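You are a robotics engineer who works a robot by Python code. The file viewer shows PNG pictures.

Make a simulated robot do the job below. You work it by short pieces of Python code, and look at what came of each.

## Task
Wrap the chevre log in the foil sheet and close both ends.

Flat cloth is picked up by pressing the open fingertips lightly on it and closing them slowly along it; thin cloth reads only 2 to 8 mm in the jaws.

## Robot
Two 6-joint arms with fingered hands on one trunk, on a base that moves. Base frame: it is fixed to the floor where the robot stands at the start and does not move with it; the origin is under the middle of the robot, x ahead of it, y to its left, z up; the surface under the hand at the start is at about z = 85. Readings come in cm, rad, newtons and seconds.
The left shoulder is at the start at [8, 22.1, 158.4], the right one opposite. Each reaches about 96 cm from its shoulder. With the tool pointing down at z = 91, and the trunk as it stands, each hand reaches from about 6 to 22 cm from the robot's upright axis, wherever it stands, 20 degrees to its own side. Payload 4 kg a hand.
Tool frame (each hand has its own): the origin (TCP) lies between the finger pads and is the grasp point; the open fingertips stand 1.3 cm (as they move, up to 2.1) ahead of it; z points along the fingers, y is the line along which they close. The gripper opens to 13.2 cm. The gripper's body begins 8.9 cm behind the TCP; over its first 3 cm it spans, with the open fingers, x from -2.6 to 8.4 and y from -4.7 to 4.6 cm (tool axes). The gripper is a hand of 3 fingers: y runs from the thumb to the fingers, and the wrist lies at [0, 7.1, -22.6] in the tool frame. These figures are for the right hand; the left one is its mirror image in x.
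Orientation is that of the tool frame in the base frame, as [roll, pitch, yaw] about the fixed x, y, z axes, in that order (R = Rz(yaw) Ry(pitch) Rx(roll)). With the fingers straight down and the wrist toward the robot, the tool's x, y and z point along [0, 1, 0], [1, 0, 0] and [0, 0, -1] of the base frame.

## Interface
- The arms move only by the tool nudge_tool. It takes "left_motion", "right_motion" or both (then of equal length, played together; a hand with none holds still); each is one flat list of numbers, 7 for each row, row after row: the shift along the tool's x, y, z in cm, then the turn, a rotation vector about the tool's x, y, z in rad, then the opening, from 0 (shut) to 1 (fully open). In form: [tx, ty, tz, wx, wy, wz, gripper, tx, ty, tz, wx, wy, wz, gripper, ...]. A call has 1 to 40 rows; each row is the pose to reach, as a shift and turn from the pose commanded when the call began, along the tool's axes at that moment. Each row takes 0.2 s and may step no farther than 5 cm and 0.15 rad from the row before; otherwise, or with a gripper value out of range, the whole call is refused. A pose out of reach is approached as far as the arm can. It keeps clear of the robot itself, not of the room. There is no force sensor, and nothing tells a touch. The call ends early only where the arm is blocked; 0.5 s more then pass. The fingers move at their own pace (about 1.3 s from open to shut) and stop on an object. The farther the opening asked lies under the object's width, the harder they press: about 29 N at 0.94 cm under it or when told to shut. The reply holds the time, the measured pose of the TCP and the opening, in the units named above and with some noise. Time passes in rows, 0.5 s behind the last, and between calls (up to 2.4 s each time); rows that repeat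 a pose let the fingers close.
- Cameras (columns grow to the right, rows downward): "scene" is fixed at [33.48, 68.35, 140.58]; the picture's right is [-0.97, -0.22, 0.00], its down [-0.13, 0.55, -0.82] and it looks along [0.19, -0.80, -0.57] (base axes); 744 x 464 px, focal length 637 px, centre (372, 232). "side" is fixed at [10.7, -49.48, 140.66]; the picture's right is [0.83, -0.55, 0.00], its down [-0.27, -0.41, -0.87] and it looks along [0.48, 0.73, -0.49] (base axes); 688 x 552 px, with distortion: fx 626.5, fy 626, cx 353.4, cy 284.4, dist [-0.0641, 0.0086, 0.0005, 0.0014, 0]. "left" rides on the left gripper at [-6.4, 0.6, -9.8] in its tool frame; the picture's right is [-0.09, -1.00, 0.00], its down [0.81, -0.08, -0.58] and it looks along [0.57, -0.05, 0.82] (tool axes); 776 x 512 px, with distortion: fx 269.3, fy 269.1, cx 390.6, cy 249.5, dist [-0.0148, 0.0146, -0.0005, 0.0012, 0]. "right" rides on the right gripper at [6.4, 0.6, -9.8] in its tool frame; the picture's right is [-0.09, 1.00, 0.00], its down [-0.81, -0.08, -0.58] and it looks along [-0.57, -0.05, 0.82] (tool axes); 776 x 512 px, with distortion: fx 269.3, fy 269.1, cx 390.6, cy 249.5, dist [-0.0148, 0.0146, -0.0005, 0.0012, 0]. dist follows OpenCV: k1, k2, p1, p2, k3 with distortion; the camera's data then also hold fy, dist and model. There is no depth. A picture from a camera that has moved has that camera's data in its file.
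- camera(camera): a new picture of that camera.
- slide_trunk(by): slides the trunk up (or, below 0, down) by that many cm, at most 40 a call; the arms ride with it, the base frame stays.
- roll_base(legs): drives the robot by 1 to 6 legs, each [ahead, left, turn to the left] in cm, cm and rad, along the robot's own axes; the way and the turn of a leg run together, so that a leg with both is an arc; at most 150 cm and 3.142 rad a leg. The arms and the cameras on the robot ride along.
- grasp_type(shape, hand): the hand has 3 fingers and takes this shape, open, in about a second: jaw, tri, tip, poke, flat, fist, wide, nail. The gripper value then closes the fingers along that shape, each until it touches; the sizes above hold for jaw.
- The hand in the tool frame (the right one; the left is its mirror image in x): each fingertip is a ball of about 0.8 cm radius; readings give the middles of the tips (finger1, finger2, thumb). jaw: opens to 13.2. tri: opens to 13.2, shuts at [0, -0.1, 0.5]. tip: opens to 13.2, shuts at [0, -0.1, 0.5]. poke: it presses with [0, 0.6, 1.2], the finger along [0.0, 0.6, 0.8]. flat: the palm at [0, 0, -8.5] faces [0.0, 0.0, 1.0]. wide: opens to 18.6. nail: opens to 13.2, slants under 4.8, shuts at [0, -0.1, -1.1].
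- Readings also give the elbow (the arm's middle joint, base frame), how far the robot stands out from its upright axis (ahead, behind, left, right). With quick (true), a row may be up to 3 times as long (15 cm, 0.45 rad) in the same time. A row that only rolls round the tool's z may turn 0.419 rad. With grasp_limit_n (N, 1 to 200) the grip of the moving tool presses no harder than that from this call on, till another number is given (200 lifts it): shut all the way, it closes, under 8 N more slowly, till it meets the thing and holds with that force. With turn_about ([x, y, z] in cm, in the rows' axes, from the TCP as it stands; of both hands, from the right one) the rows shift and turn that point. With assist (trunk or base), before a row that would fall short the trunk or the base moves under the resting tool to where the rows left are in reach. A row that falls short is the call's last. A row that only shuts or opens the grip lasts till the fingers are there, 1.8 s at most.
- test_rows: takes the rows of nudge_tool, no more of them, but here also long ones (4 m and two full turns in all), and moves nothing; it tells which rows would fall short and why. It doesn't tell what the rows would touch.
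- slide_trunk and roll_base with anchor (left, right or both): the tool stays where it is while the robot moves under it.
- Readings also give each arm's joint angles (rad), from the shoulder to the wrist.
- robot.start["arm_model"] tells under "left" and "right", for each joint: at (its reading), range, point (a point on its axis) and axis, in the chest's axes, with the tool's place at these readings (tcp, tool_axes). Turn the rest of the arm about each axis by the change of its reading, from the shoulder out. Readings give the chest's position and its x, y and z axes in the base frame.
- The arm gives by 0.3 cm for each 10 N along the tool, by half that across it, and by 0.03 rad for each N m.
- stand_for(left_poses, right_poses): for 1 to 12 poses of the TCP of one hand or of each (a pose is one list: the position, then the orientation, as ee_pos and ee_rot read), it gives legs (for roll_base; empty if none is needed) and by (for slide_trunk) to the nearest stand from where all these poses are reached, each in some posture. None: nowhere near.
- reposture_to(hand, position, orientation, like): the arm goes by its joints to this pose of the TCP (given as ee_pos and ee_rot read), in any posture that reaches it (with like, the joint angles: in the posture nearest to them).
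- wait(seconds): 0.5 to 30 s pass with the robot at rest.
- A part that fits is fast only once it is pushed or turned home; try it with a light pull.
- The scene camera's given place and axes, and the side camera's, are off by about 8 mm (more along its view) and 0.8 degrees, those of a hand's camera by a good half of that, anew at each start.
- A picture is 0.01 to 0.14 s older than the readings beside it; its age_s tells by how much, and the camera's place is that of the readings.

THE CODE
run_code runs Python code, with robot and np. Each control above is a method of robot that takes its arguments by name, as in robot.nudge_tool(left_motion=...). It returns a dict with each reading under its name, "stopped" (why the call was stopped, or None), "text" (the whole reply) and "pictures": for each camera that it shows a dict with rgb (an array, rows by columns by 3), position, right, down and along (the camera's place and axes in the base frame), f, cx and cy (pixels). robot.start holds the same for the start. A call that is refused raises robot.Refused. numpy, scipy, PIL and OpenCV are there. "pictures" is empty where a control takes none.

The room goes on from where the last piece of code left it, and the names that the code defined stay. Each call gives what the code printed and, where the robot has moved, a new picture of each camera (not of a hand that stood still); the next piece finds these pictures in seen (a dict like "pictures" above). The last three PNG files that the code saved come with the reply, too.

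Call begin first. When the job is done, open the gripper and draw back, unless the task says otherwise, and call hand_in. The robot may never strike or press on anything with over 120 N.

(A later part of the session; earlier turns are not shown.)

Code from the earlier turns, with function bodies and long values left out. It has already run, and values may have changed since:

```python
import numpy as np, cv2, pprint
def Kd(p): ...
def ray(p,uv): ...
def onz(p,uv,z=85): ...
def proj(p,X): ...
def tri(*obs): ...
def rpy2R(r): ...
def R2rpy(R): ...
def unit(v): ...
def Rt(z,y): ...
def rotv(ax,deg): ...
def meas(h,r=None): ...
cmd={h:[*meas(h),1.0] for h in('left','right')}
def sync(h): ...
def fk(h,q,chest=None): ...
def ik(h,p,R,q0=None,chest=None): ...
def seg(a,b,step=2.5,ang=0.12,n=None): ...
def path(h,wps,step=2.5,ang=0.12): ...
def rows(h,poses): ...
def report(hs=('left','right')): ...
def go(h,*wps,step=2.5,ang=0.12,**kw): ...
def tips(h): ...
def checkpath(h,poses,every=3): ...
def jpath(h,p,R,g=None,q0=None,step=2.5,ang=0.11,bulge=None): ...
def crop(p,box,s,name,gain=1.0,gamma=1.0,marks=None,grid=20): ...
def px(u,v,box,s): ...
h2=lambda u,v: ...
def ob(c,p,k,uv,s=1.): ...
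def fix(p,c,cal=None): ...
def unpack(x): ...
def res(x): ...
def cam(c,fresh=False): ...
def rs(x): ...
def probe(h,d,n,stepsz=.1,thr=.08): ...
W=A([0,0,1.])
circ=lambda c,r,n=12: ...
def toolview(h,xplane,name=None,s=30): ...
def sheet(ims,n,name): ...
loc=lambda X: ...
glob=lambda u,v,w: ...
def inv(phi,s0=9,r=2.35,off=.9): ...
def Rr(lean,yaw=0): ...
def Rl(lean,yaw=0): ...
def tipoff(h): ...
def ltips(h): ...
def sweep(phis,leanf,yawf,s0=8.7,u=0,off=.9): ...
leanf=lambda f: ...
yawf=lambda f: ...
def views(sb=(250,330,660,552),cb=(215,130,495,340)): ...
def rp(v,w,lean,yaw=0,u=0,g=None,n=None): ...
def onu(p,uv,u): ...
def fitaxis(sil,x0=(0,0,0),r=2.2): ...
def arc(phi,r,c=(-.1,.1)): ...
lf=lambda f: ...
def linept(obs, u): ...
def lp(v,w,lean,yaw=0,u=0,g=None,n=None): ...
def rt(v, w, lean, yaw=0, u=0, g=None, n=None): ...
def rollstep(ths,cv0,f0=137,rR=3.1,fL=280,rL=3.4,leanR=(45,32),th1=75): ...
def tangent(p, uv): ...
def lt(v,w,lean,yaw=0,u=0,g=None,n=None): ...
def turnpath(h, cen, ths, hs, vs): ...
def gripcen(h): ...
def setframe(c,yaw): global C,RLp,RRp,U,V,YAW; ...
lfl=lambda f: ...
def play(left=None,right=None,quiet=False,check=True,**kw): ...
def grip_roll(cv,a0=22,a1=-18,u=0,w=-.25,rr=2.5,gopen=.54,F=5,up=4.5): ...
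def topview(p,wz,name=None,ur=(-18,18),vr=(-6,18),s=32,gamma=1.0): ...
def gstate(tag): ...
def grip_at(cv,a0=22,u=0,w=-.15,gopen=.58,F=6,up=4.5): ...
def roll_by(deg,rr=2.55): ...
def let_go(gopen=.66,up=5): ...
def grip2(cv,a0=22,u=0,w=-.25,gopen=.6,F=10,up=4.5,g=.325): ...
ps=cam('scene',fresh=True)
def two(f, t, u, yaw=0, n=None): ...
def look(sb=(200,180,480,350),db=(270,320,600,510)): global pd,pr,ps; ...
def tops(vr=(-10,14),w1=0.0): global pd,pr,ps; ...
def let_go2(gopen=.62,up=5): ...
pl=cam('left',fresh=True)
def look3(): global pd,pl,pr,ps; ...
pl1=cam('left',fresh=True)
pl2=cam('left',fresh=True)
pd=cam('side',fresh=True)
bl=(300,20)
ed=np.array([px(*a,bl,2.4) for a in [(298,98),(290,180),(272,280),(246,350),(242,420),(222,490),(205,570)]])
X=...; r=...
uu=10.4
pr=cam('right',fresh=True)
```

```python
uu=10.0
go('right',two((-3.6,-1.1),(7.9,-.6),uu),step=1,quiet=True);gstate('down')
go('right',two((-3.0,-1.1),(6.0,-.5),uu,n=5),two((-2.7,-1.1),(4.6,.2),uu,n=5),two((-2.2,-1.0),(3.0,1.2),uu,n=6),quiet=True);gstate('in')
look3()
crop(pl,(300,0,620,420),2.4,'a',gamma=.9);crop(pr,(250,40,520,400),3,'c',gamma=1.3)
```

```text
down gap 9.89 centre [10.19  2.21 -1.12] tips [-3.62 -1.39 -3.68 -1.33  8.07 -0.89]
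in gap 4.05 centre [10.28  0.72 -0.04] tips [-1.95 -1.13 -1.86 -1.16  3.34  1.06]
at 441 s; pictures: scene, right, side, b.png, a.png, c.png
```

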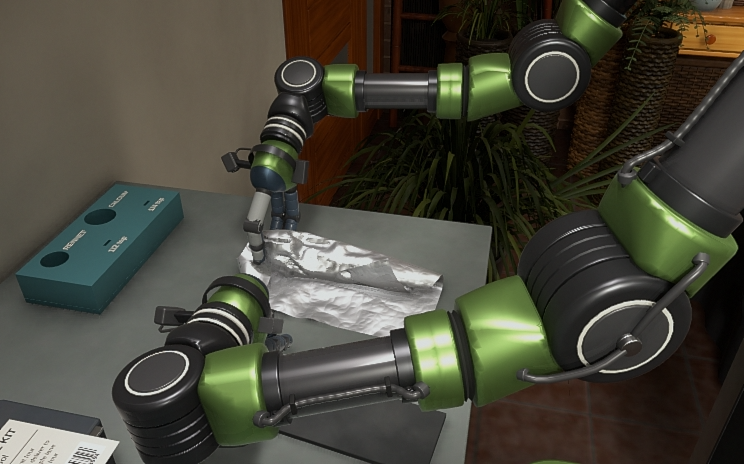

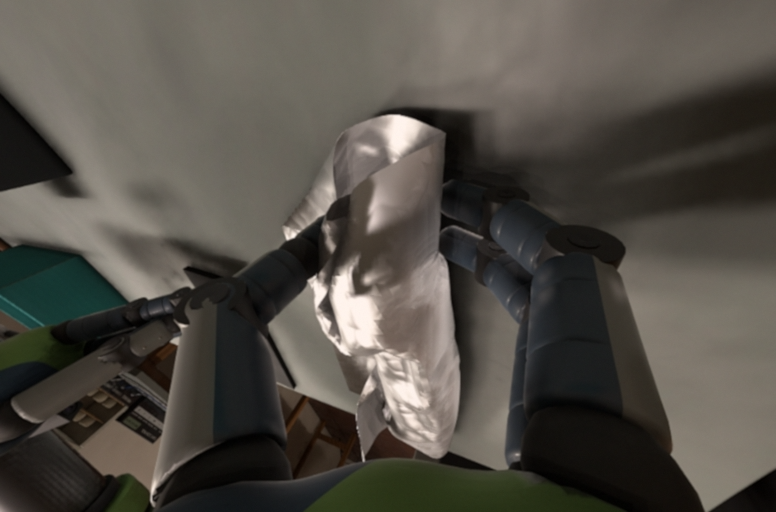

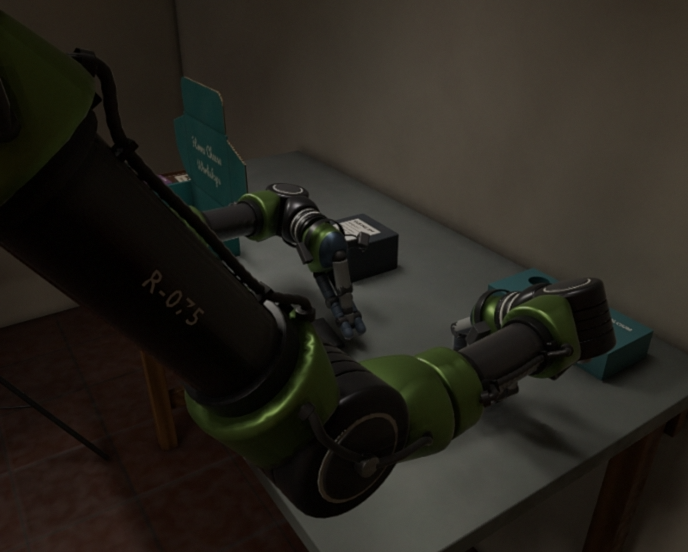

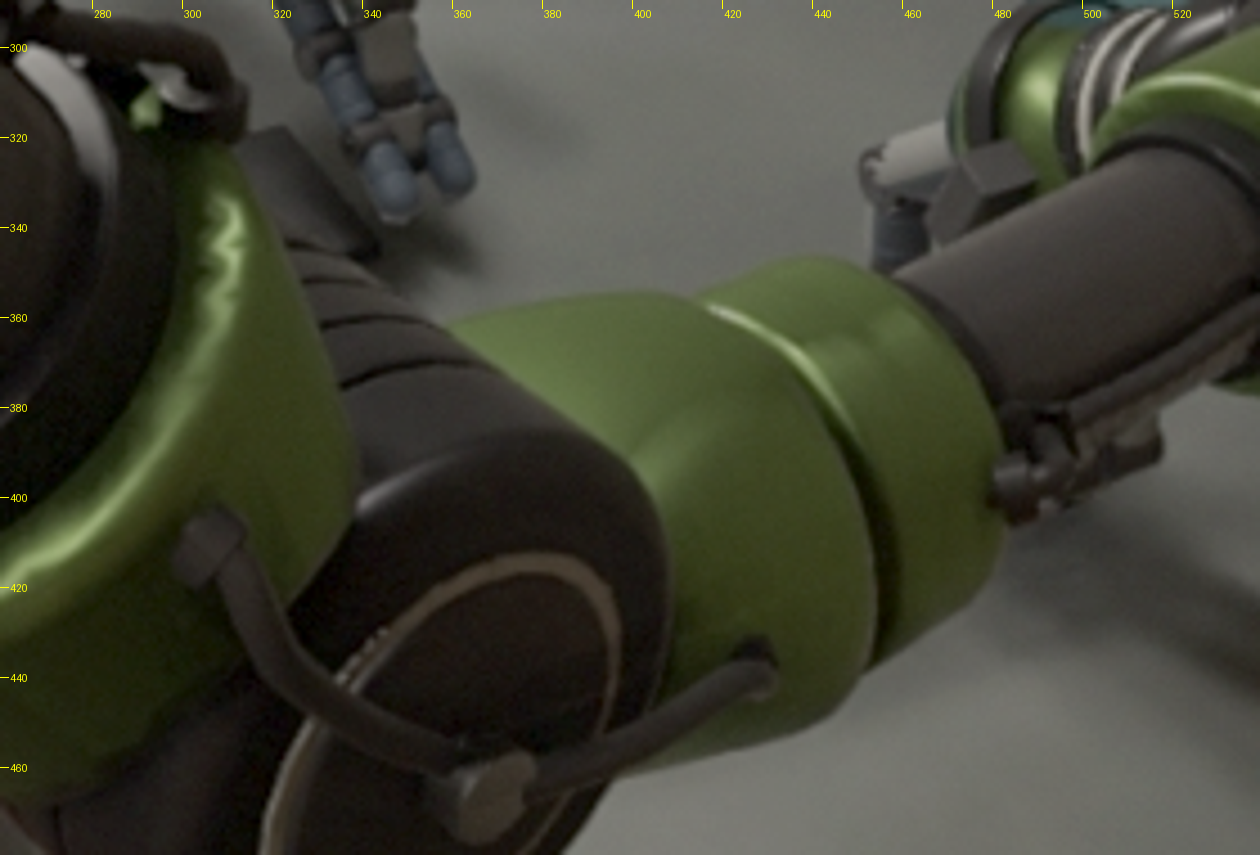

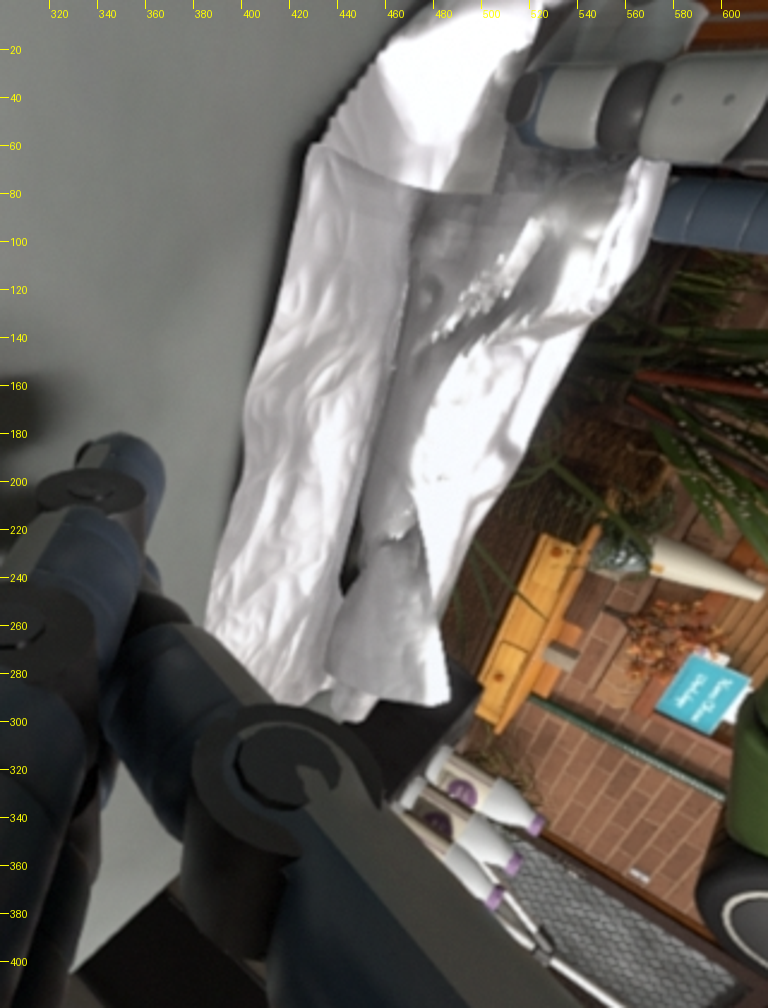

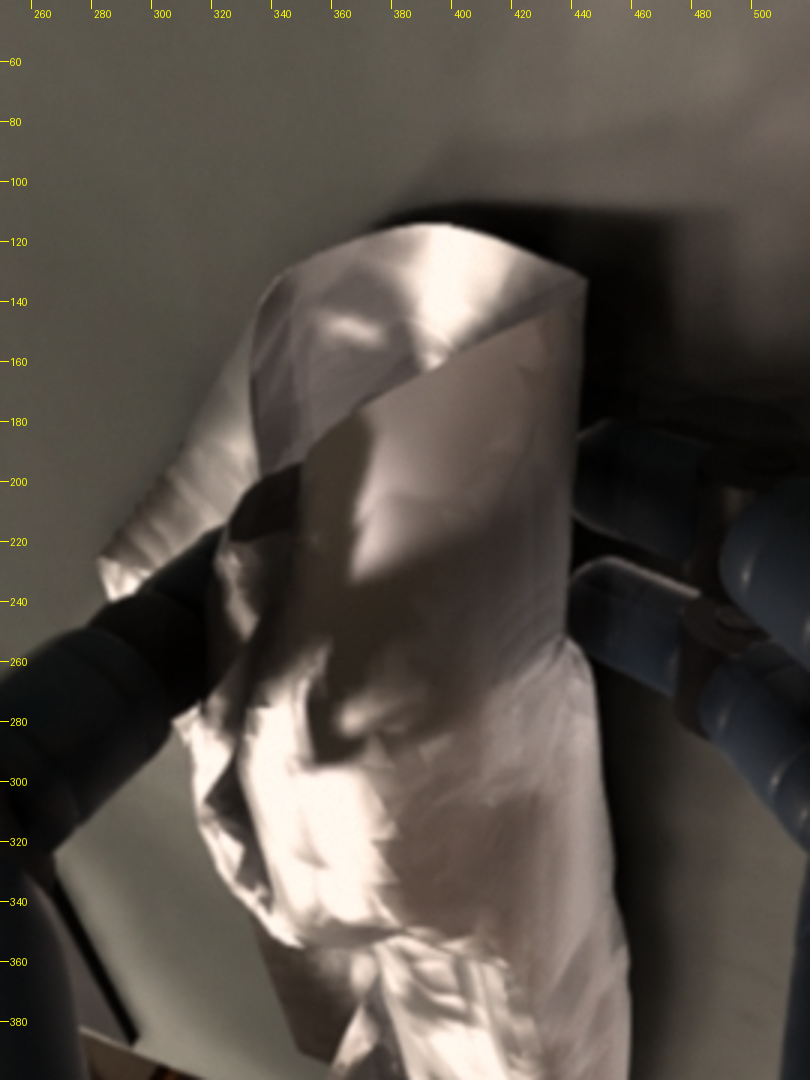

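```python
go('right',(None,None,0,1),(None,None,0,5),grasp_limit_n=7,quiet=True);gstate('shut')
ths=np.linspace(0,-16,11)[1:];hs=np.linspace(0,2.2,11)[1:]
play(right=turnpath('right',gripcen('right'),ths,hs,0*ths),quiet=True);gstate('lift')
def look4():
    global pl,pd,pr,ps
    pl=cam('left',fresh=True);pd=cam('side',fresh=True);pr=cam('right',fresh=True);ps=cam('scene',fresh=True)
    crop(pl,(300,0,620,420),2.2,'a',gamma=.9);crop(pr,(250,60,520,460),2.4,'c',gamma=1.2);crop(ps,(200,180,480,350),4,'b')
look4()
```

```text
shut gap 0.02 centre [10.31  0.75 -0.17] tips [ 0.06 -0.38  0.15 -0.44  1.39  0.08]
lift gap 0.02 centre [10.24  0.6   1.94] tips [0.1  1.53 0.21 1.55 1.05 2.35]
at 447 s; pictures: scene, right, side, a.png, c.png, b.png
```

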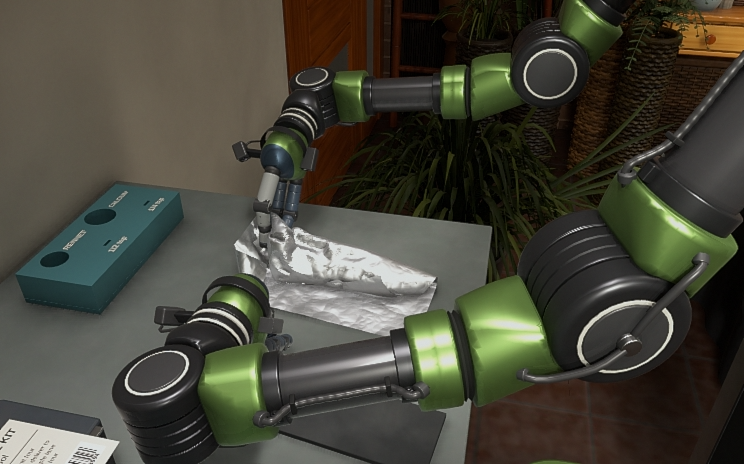

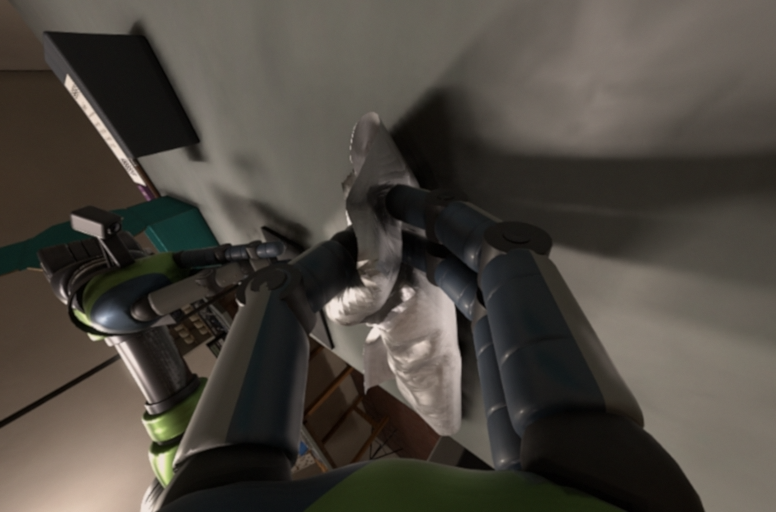

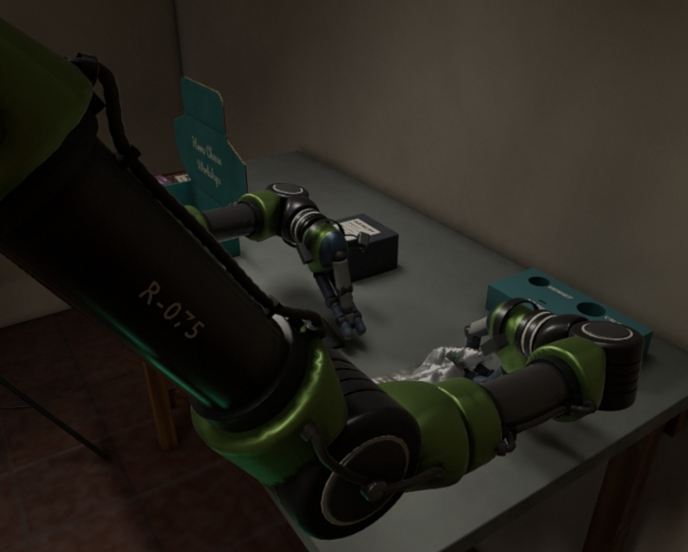

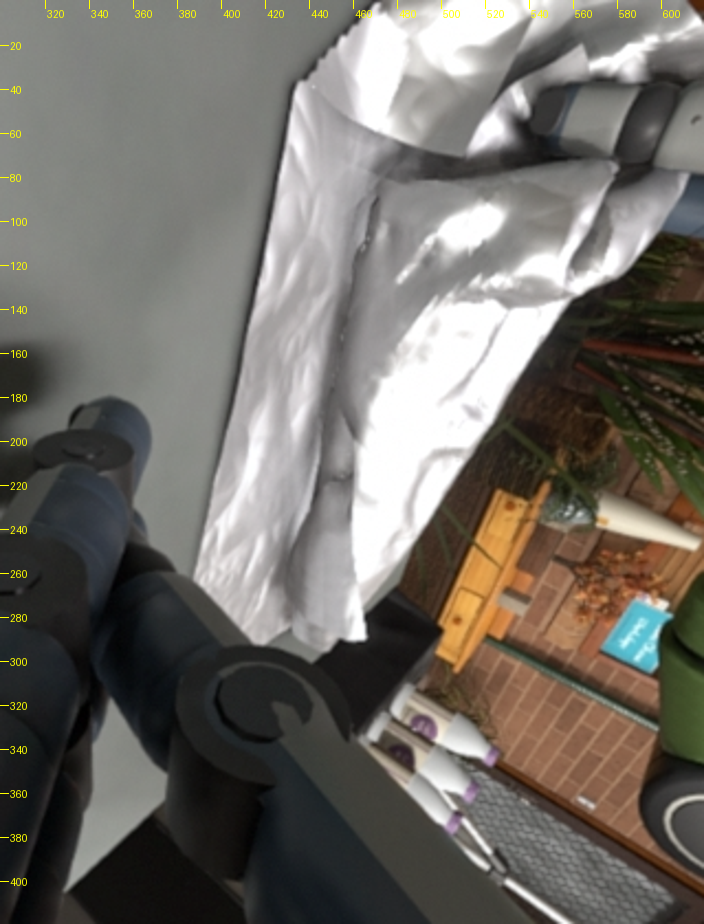

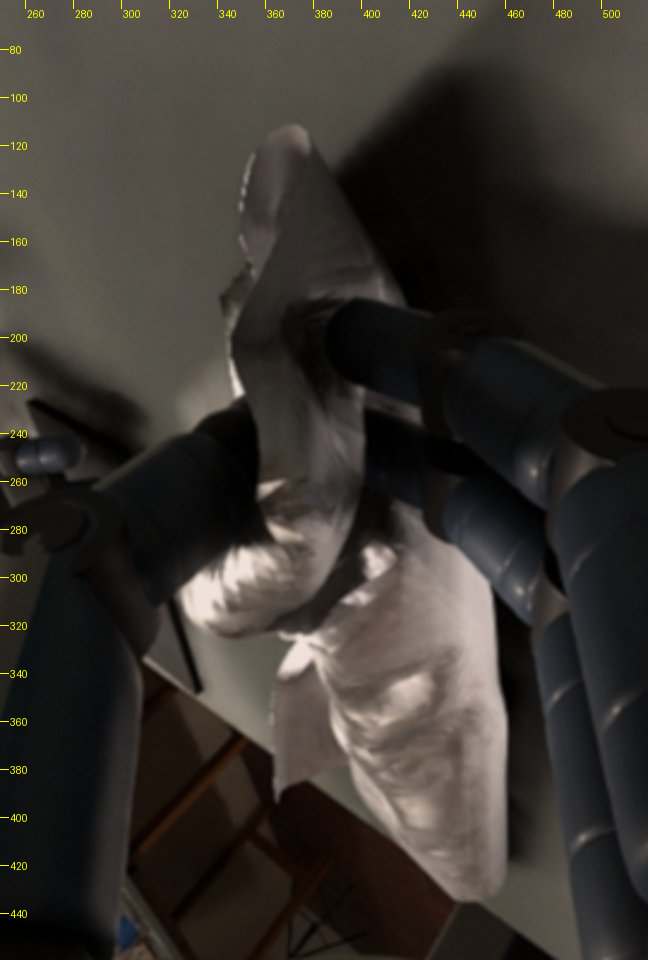

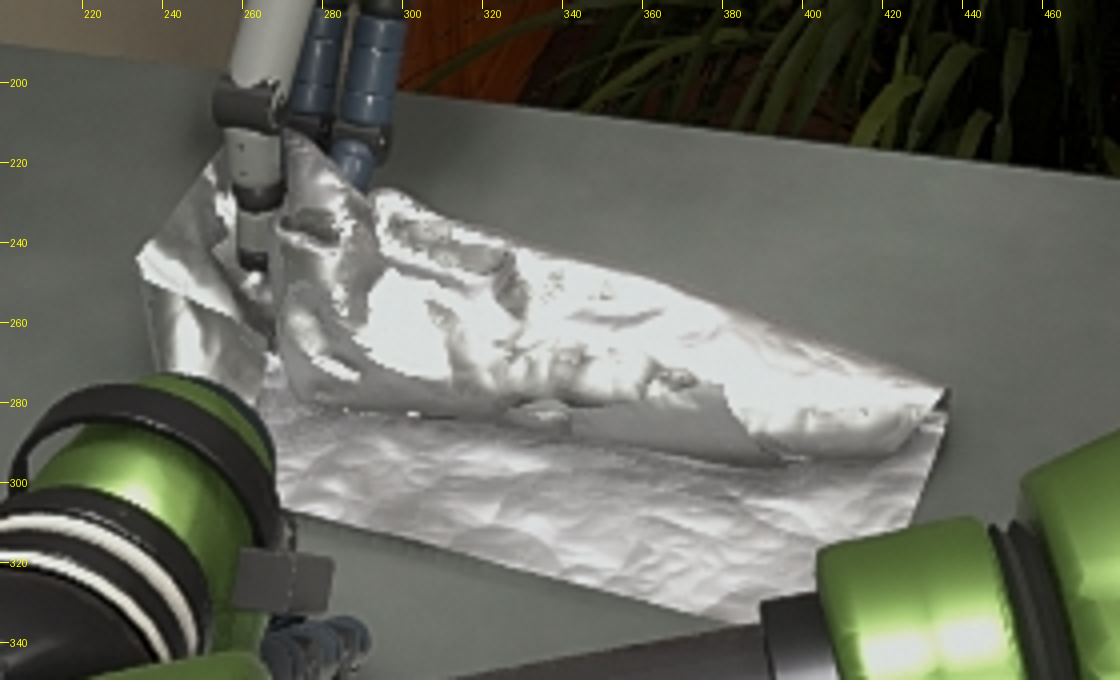

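```python
go('left',lp(16,2,45,20,u=9),step=1.2,quiet=True)
pl1=cam('left',fresh=True)
go('left',lp(13.5,-.3,42,-5,u=16),step=1.2,ang=.08,quiet=True)
pl2=cam('left',fresh=True);ps=cam('scene',fresh=True)
crop(pl1,(340,80,600,380),3.2,'a',gamma=.9);crop(pl2,(340,150,600,450),3.2,'c',gamma=.9)
```

```text
Traceback (most recent call last):
  File "code98", line 3, in <module>
    go('left',lp(13.5,-.3,42,-5,u=16),step=1.2,ang=.08,quiet=True)
    ~~^^^^^^^^^^^^^^^^^^^^^^^^^^^^^^^^^^^^^^^^^^^^^^^^^^^^^^^^^^^^
  File "code3", line 70, in go
    def go(h,*wps,step=2.5,ang=0.12,**kw): return play(**{h:path(h,wps,step,ang)},**kw)
                                                  ~~~~^^^^^^^^^^^^^^^^^^^^^^^^^^^^^^^^^
  File "code67", line 11, in play
    if e>.25: raise RuntimeError(f'{h} row {i} out of reach {p} {q} {e}')
              ^^^^^^^^^^^^^^^^^^^^^^^^^^^^^^^^^^^^^^^^^^^^^^^^^^^^^^^^^^^
RuntimeError: left row 3 out of reach [67.43 12.19 90.66] [ 0.18  0.87  0.    0.21  1.38 -1.65  1.05] 0.74
at 451 s; pictures: scene, left, side
```

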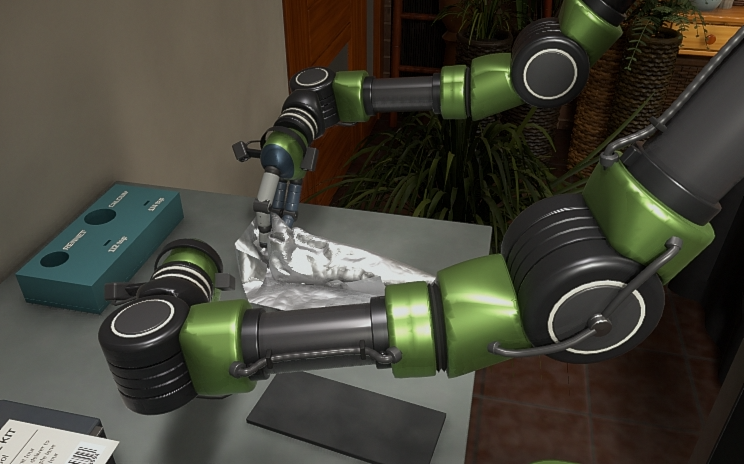

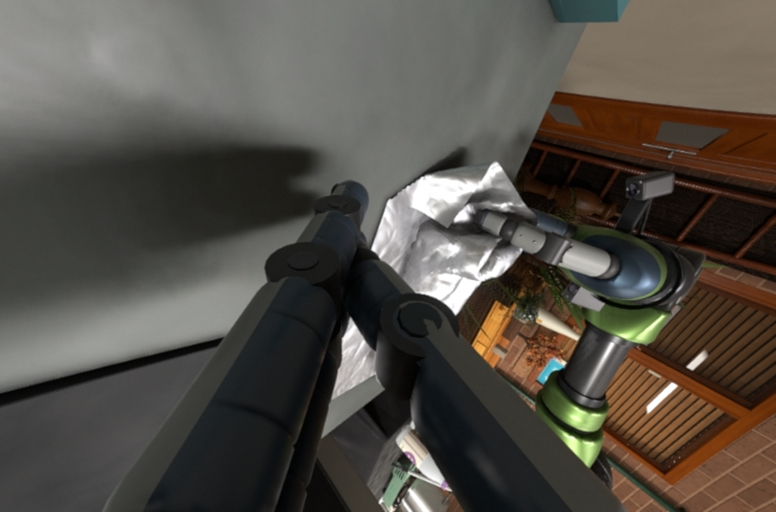

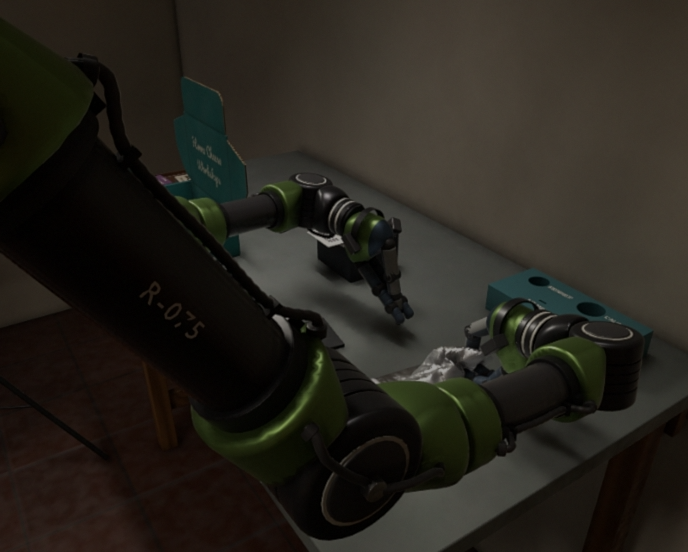

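```python
ps=cam('scene',fresh=True)
crop(pl1,(350,130,560,330),5,'a',gamma=.9);crop(ps,(215,195,355,315),8,'b')
print(loc(pl1['position']))
```

```text
[12.86 24.44 10.46]
at 453 s; pictures: a.png, b.png
```

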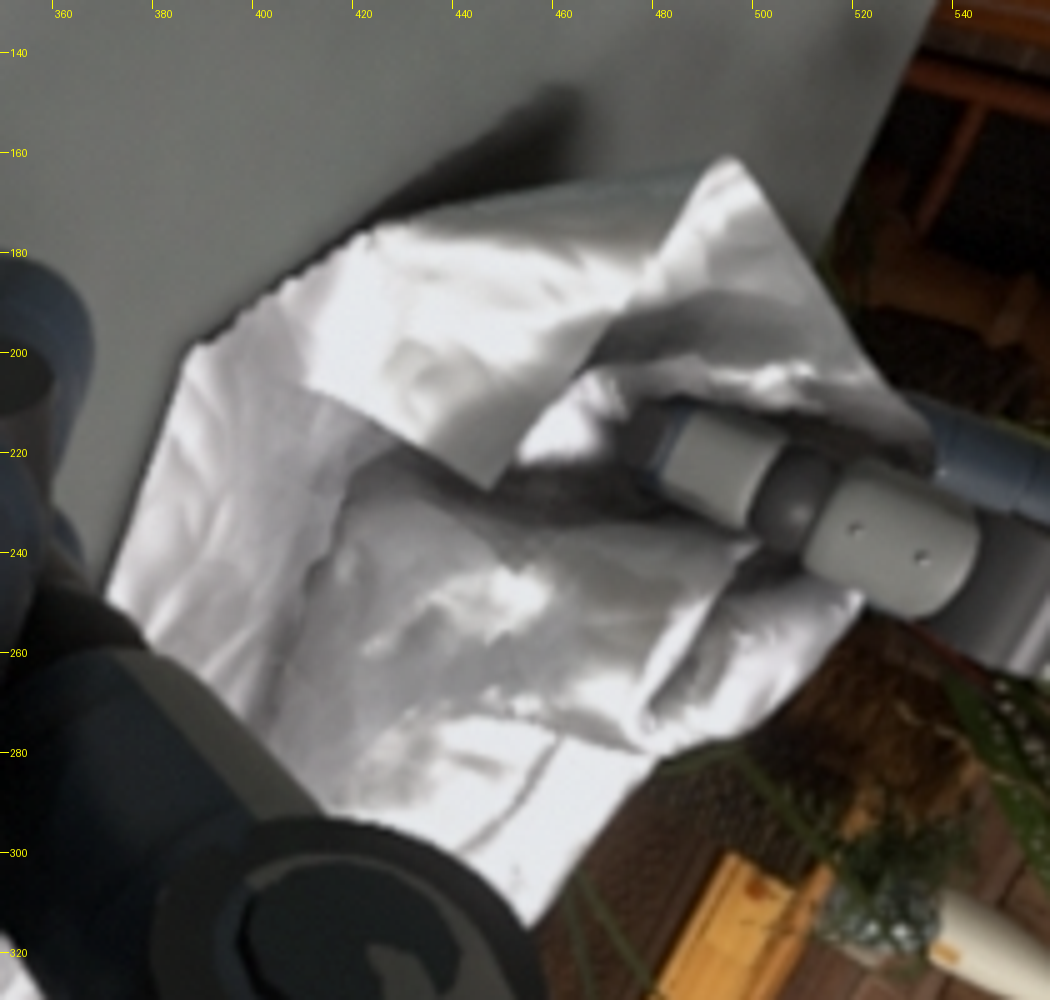

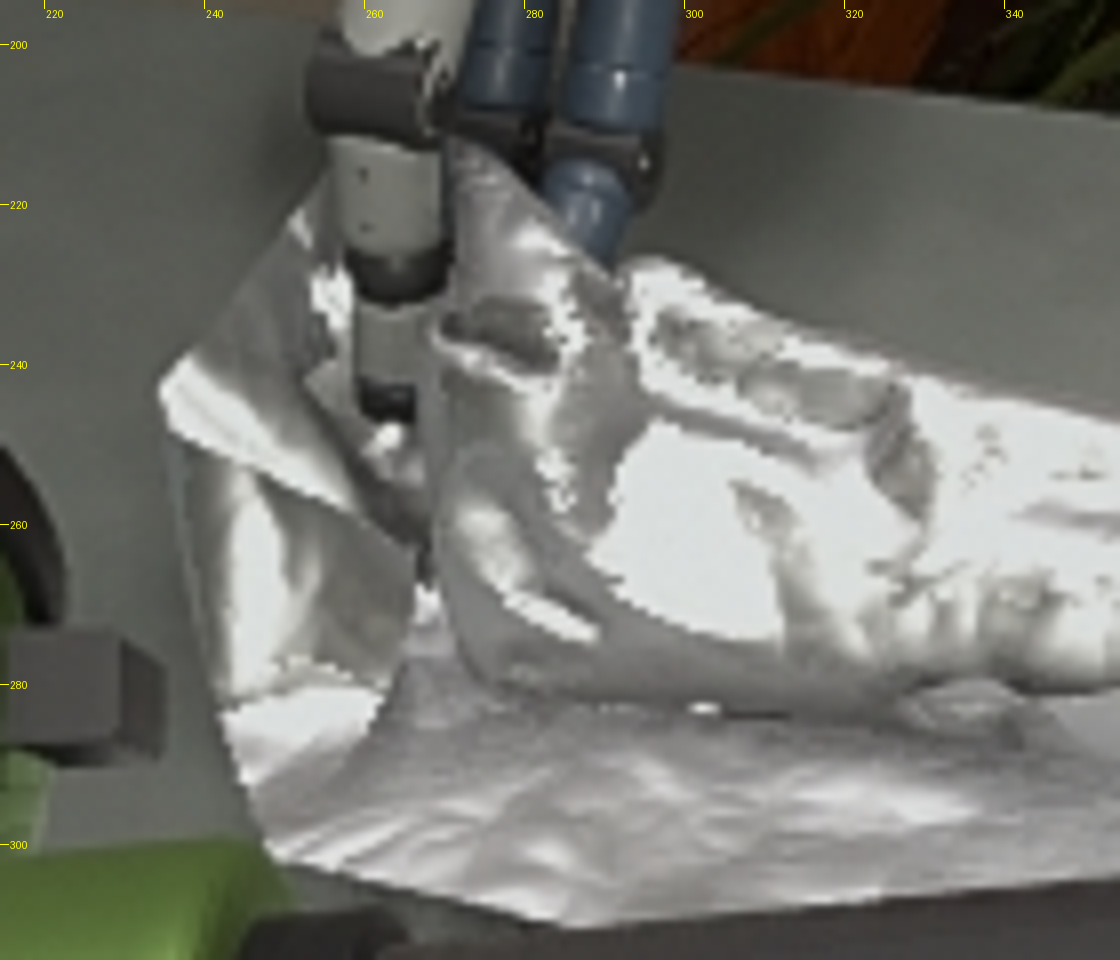

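```python
ths=np.linspace(0,24,11)[1:];hs=np.linspace(0,-2.0,11)[1:]
play(right=turnpath('right',gripcen('right'),ths,hs,0*ths),quiet=True);gstate('down')
go('right',(cmd['right'][0]+.4*W,None,.35,4),(None,None,None,2),quiet=True)
go('right',(cmd['right'][0]+7*unit(W-cmd['right'][1][:,2]),None,.55),step=1,quiet=True)
go('right',rt(0,11,0,u=9,g=.9),step=2,quiet=True)
pr=cam('right',fresh=True);pl=cam('left',fresh=True);ps=cam('scene',fresh=True)
crop(pr,(270,20,500,380),3,'c',gamma=1.3);crop(pl,(350,130,560,330),5,'a',gamma=.9);crop(ps,(215,195,355,315),8,'b')
```

```text
down gap 0.02 centre [10.25  0.38  0.05] tips [-0.26 -0.15 -0.09 -0.09  0.94  0.22]
at 463 s; pictures: scene, right, side, c.png, a.png, b.png
```

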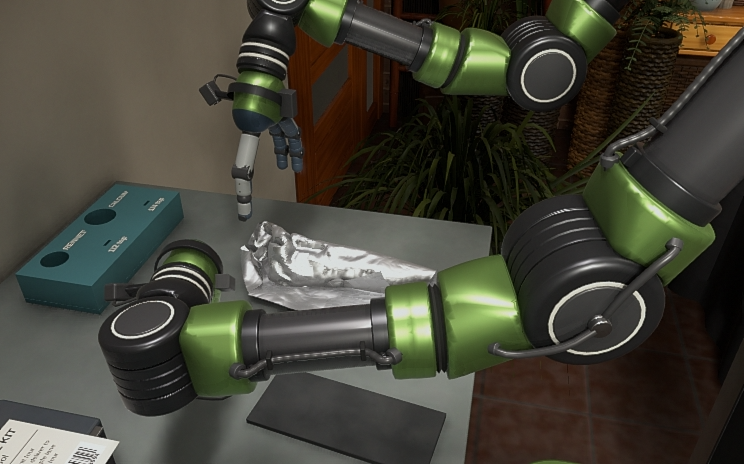

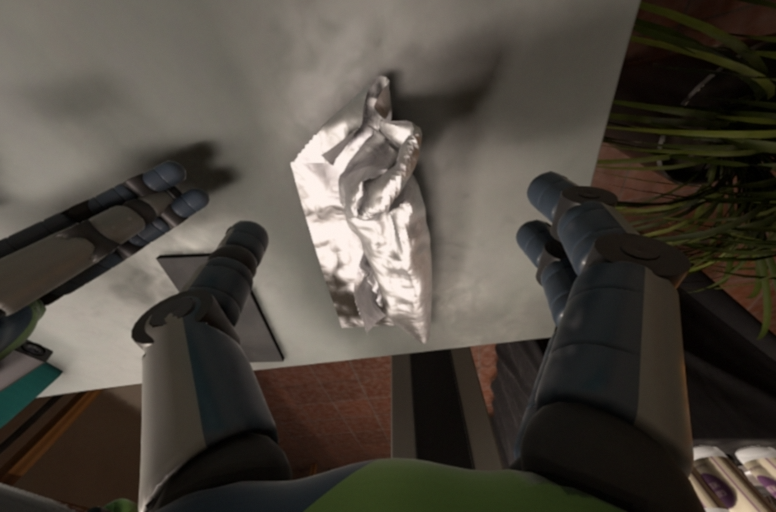

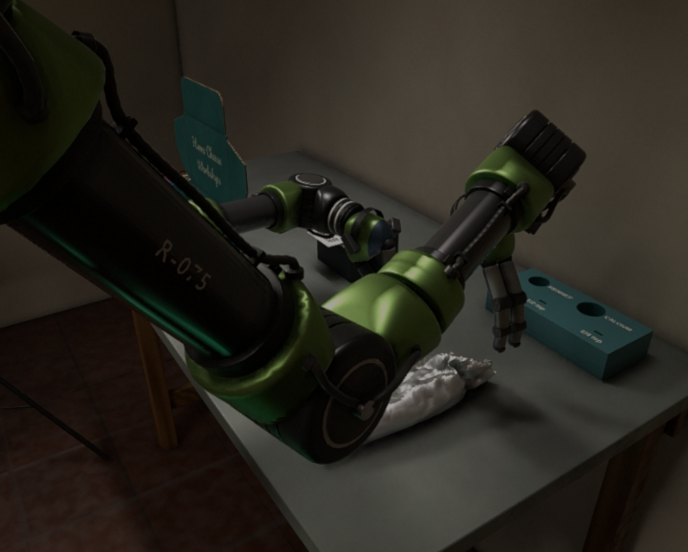

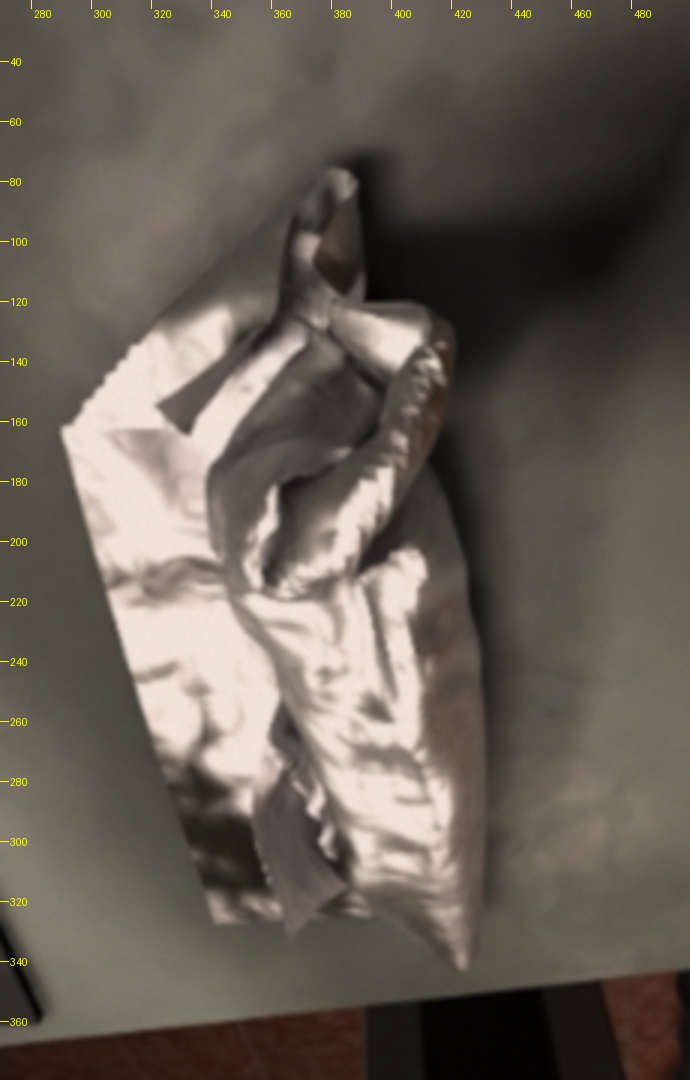

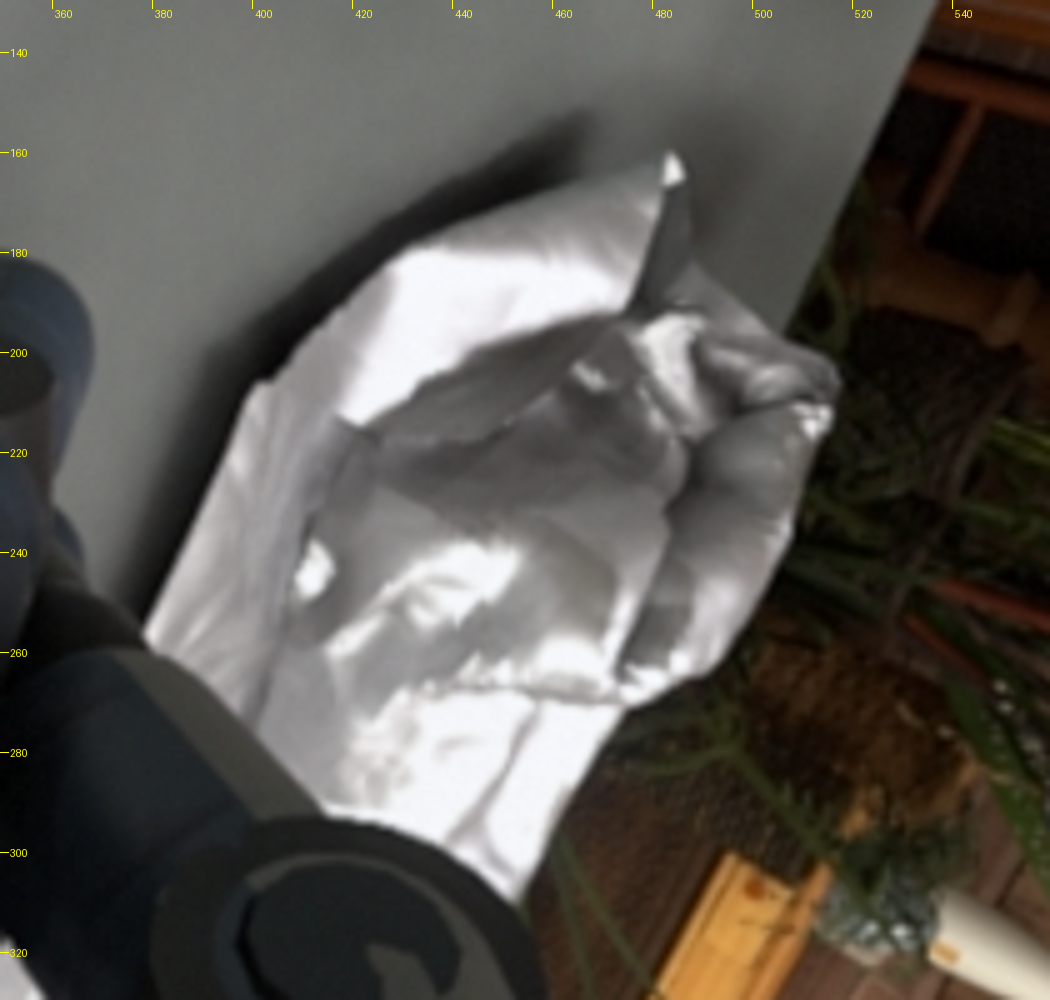

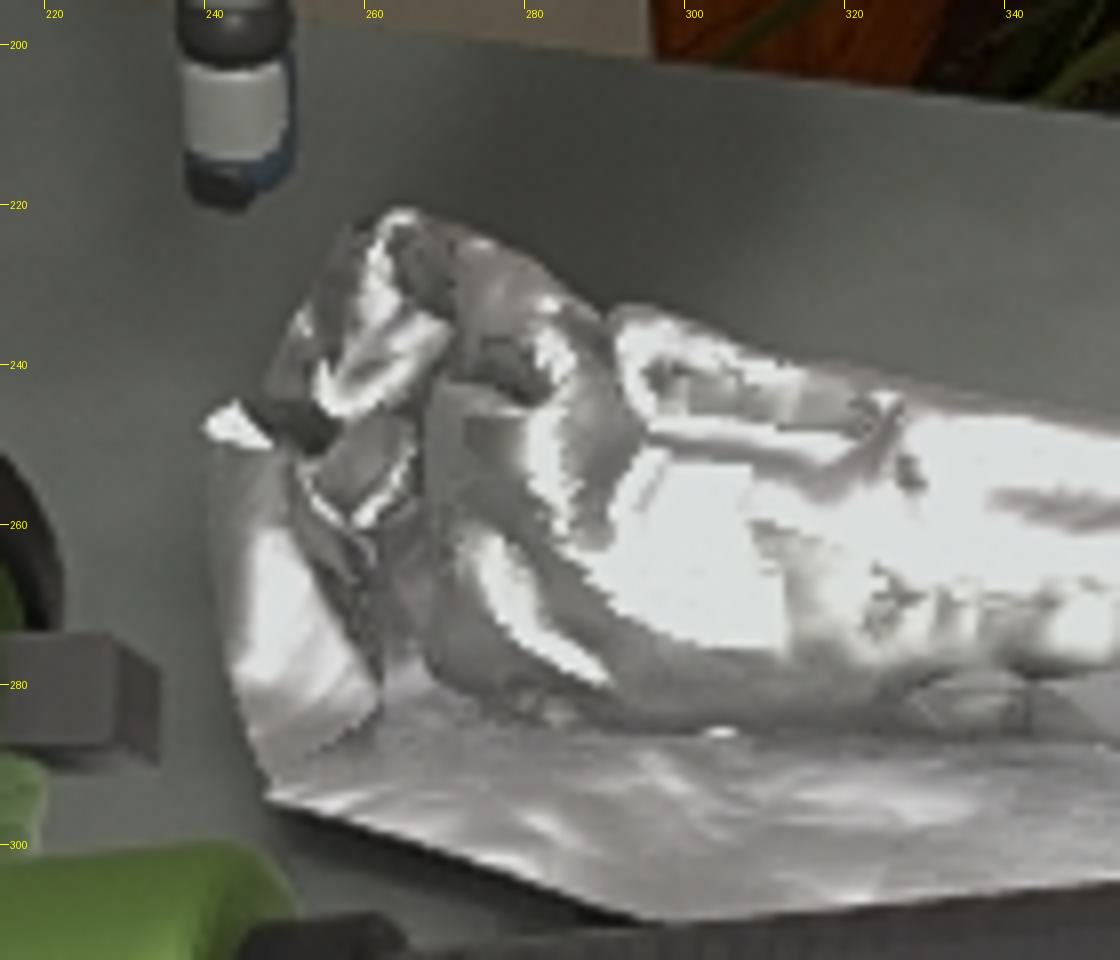

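```python
X,r=tri((pr,px(62,428,(270,20),3)),(pl,px(250,383,(350,130),5)),(ps,px(265,797,(215,195),8)));print('A',loc(X),r)
ed=np.array([px(*a,(270,20),3) for a in [(62,428),(85,510),(108,590),(135,680),(165,770),(190,850),(215,922)]])
for s in [(265,797),(380,826),(500,864),(640,914)]:
    best=None
    for y in np.arange(ed[0,1],ed[-1,1],.25):
        X,r=tri((pr,(np.interp(y,ed[:,1],ed[:,0]),y)),(ps,px(*s,(215,195),8)))
        if best is None or r[0]<best[0]: best=(r[0],loc(X))
    print(s,best)
print('near corner',loc(onz(pr,ed[-1],85.0)))
X,r=tri((pr,px(340,170,(270,20),3)),(pl,px(672,155,(350,130),5)),(ps,px(215,420,(215,195),8)));print('far tip',loc(X),r)
X,r=tri((pr,px(435,340,(270,20),3)),(pl,px(835,380,(350,130),5)),(ps,px(400,212,(215,195),8)));print('fin top',loc(X),r)
topview(pr,0,'c',ur=(-18,18),vr=(-8,14),s=28,gamma=1.4)
```

```text
A [ 9.38  8.72 -1.11] [0.06, 0.03, 0.09]
(265, 797) (0.0, array([ 9.27,  8.74, -1.04]))
(380, 826) (0.0, array([ 7.14,  8.8 , -1.05]))
(500, 864) (0.0, array([ 4.94,  8.9 , -1.19]))
(640, 914) (0.0, array([ 2.41,  9.03, -1.46]))
near corner [-13.45   9.23  -2.4 ]
far tip [14.68  0.32 -0.3 ] [0.1, 0.04, 0.13]
fin top [11.79 -1.57  3.54] [0.2, 0.33, 0.37]
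at 463 s; pictures: c.png
```

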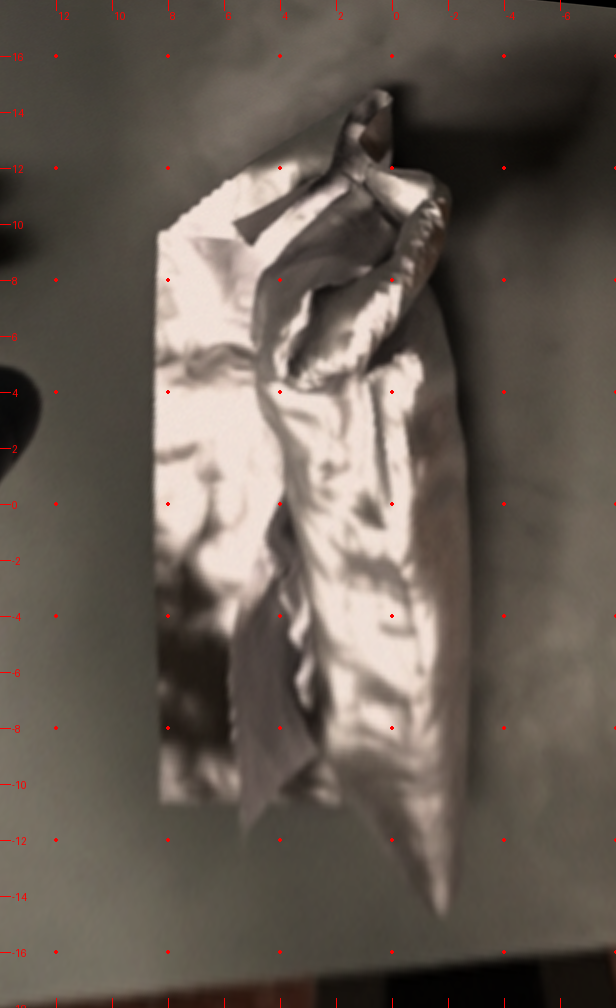

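```python
go('right',rt(-6,10,15,u=4,g=.9),step=2,quiet=True)
last=robot.grasp_type(shape='flat',hand='right');cmd['right'][2]=1;TR=tipoff('right')
go('right',rp(-7,3,42,-6,u=3),rp(-5,-.6,42,-6,u=3),step=1.5,ang=.1,quiet=True)
go('right',rp(-3.5,-.6,42,-6,u=3),step=.4,quiet=True);print(ltips('right'))
go('left',lp(12.5,-.6,48,2,u=6.0),step=1,ang=.08,quiet=True)
go('left',lp(11,-1.62,48,2,u=6.0),step=.4,quiet=True);print(ltips('left'))
go('left',lp(9.3,-1.62,48,2,u=6.0),lp(8.2,-1.4,48,2,u=6.0),lp(7.2,-.8,48,2,u=6.0),lp(6.5,.1,48,2,u=5.9),step=.3,quiet=True);print(ltips('left'))
look3();crop(pr,(200,0,520,400),2.4,'c')
```

```text
[[ 4.42 -3.55 -0.83]
 [ 2.02 -3.29 -0.83]
 [ 3.17 -4.19  0.45]]
[[ 7.38 11.07 -1.52]
 [ 4.99 10.87 -1.54]
 [ 6.13 12.51 -0.77]]
[[ 7.09  6.56 -0.05]
 [ 4.65  6.3  -0.02]
 [ 5.79  7.94  0.75]]
at 476 s; pictures: scene, right, left, side, a.png, b.png, c.png
```

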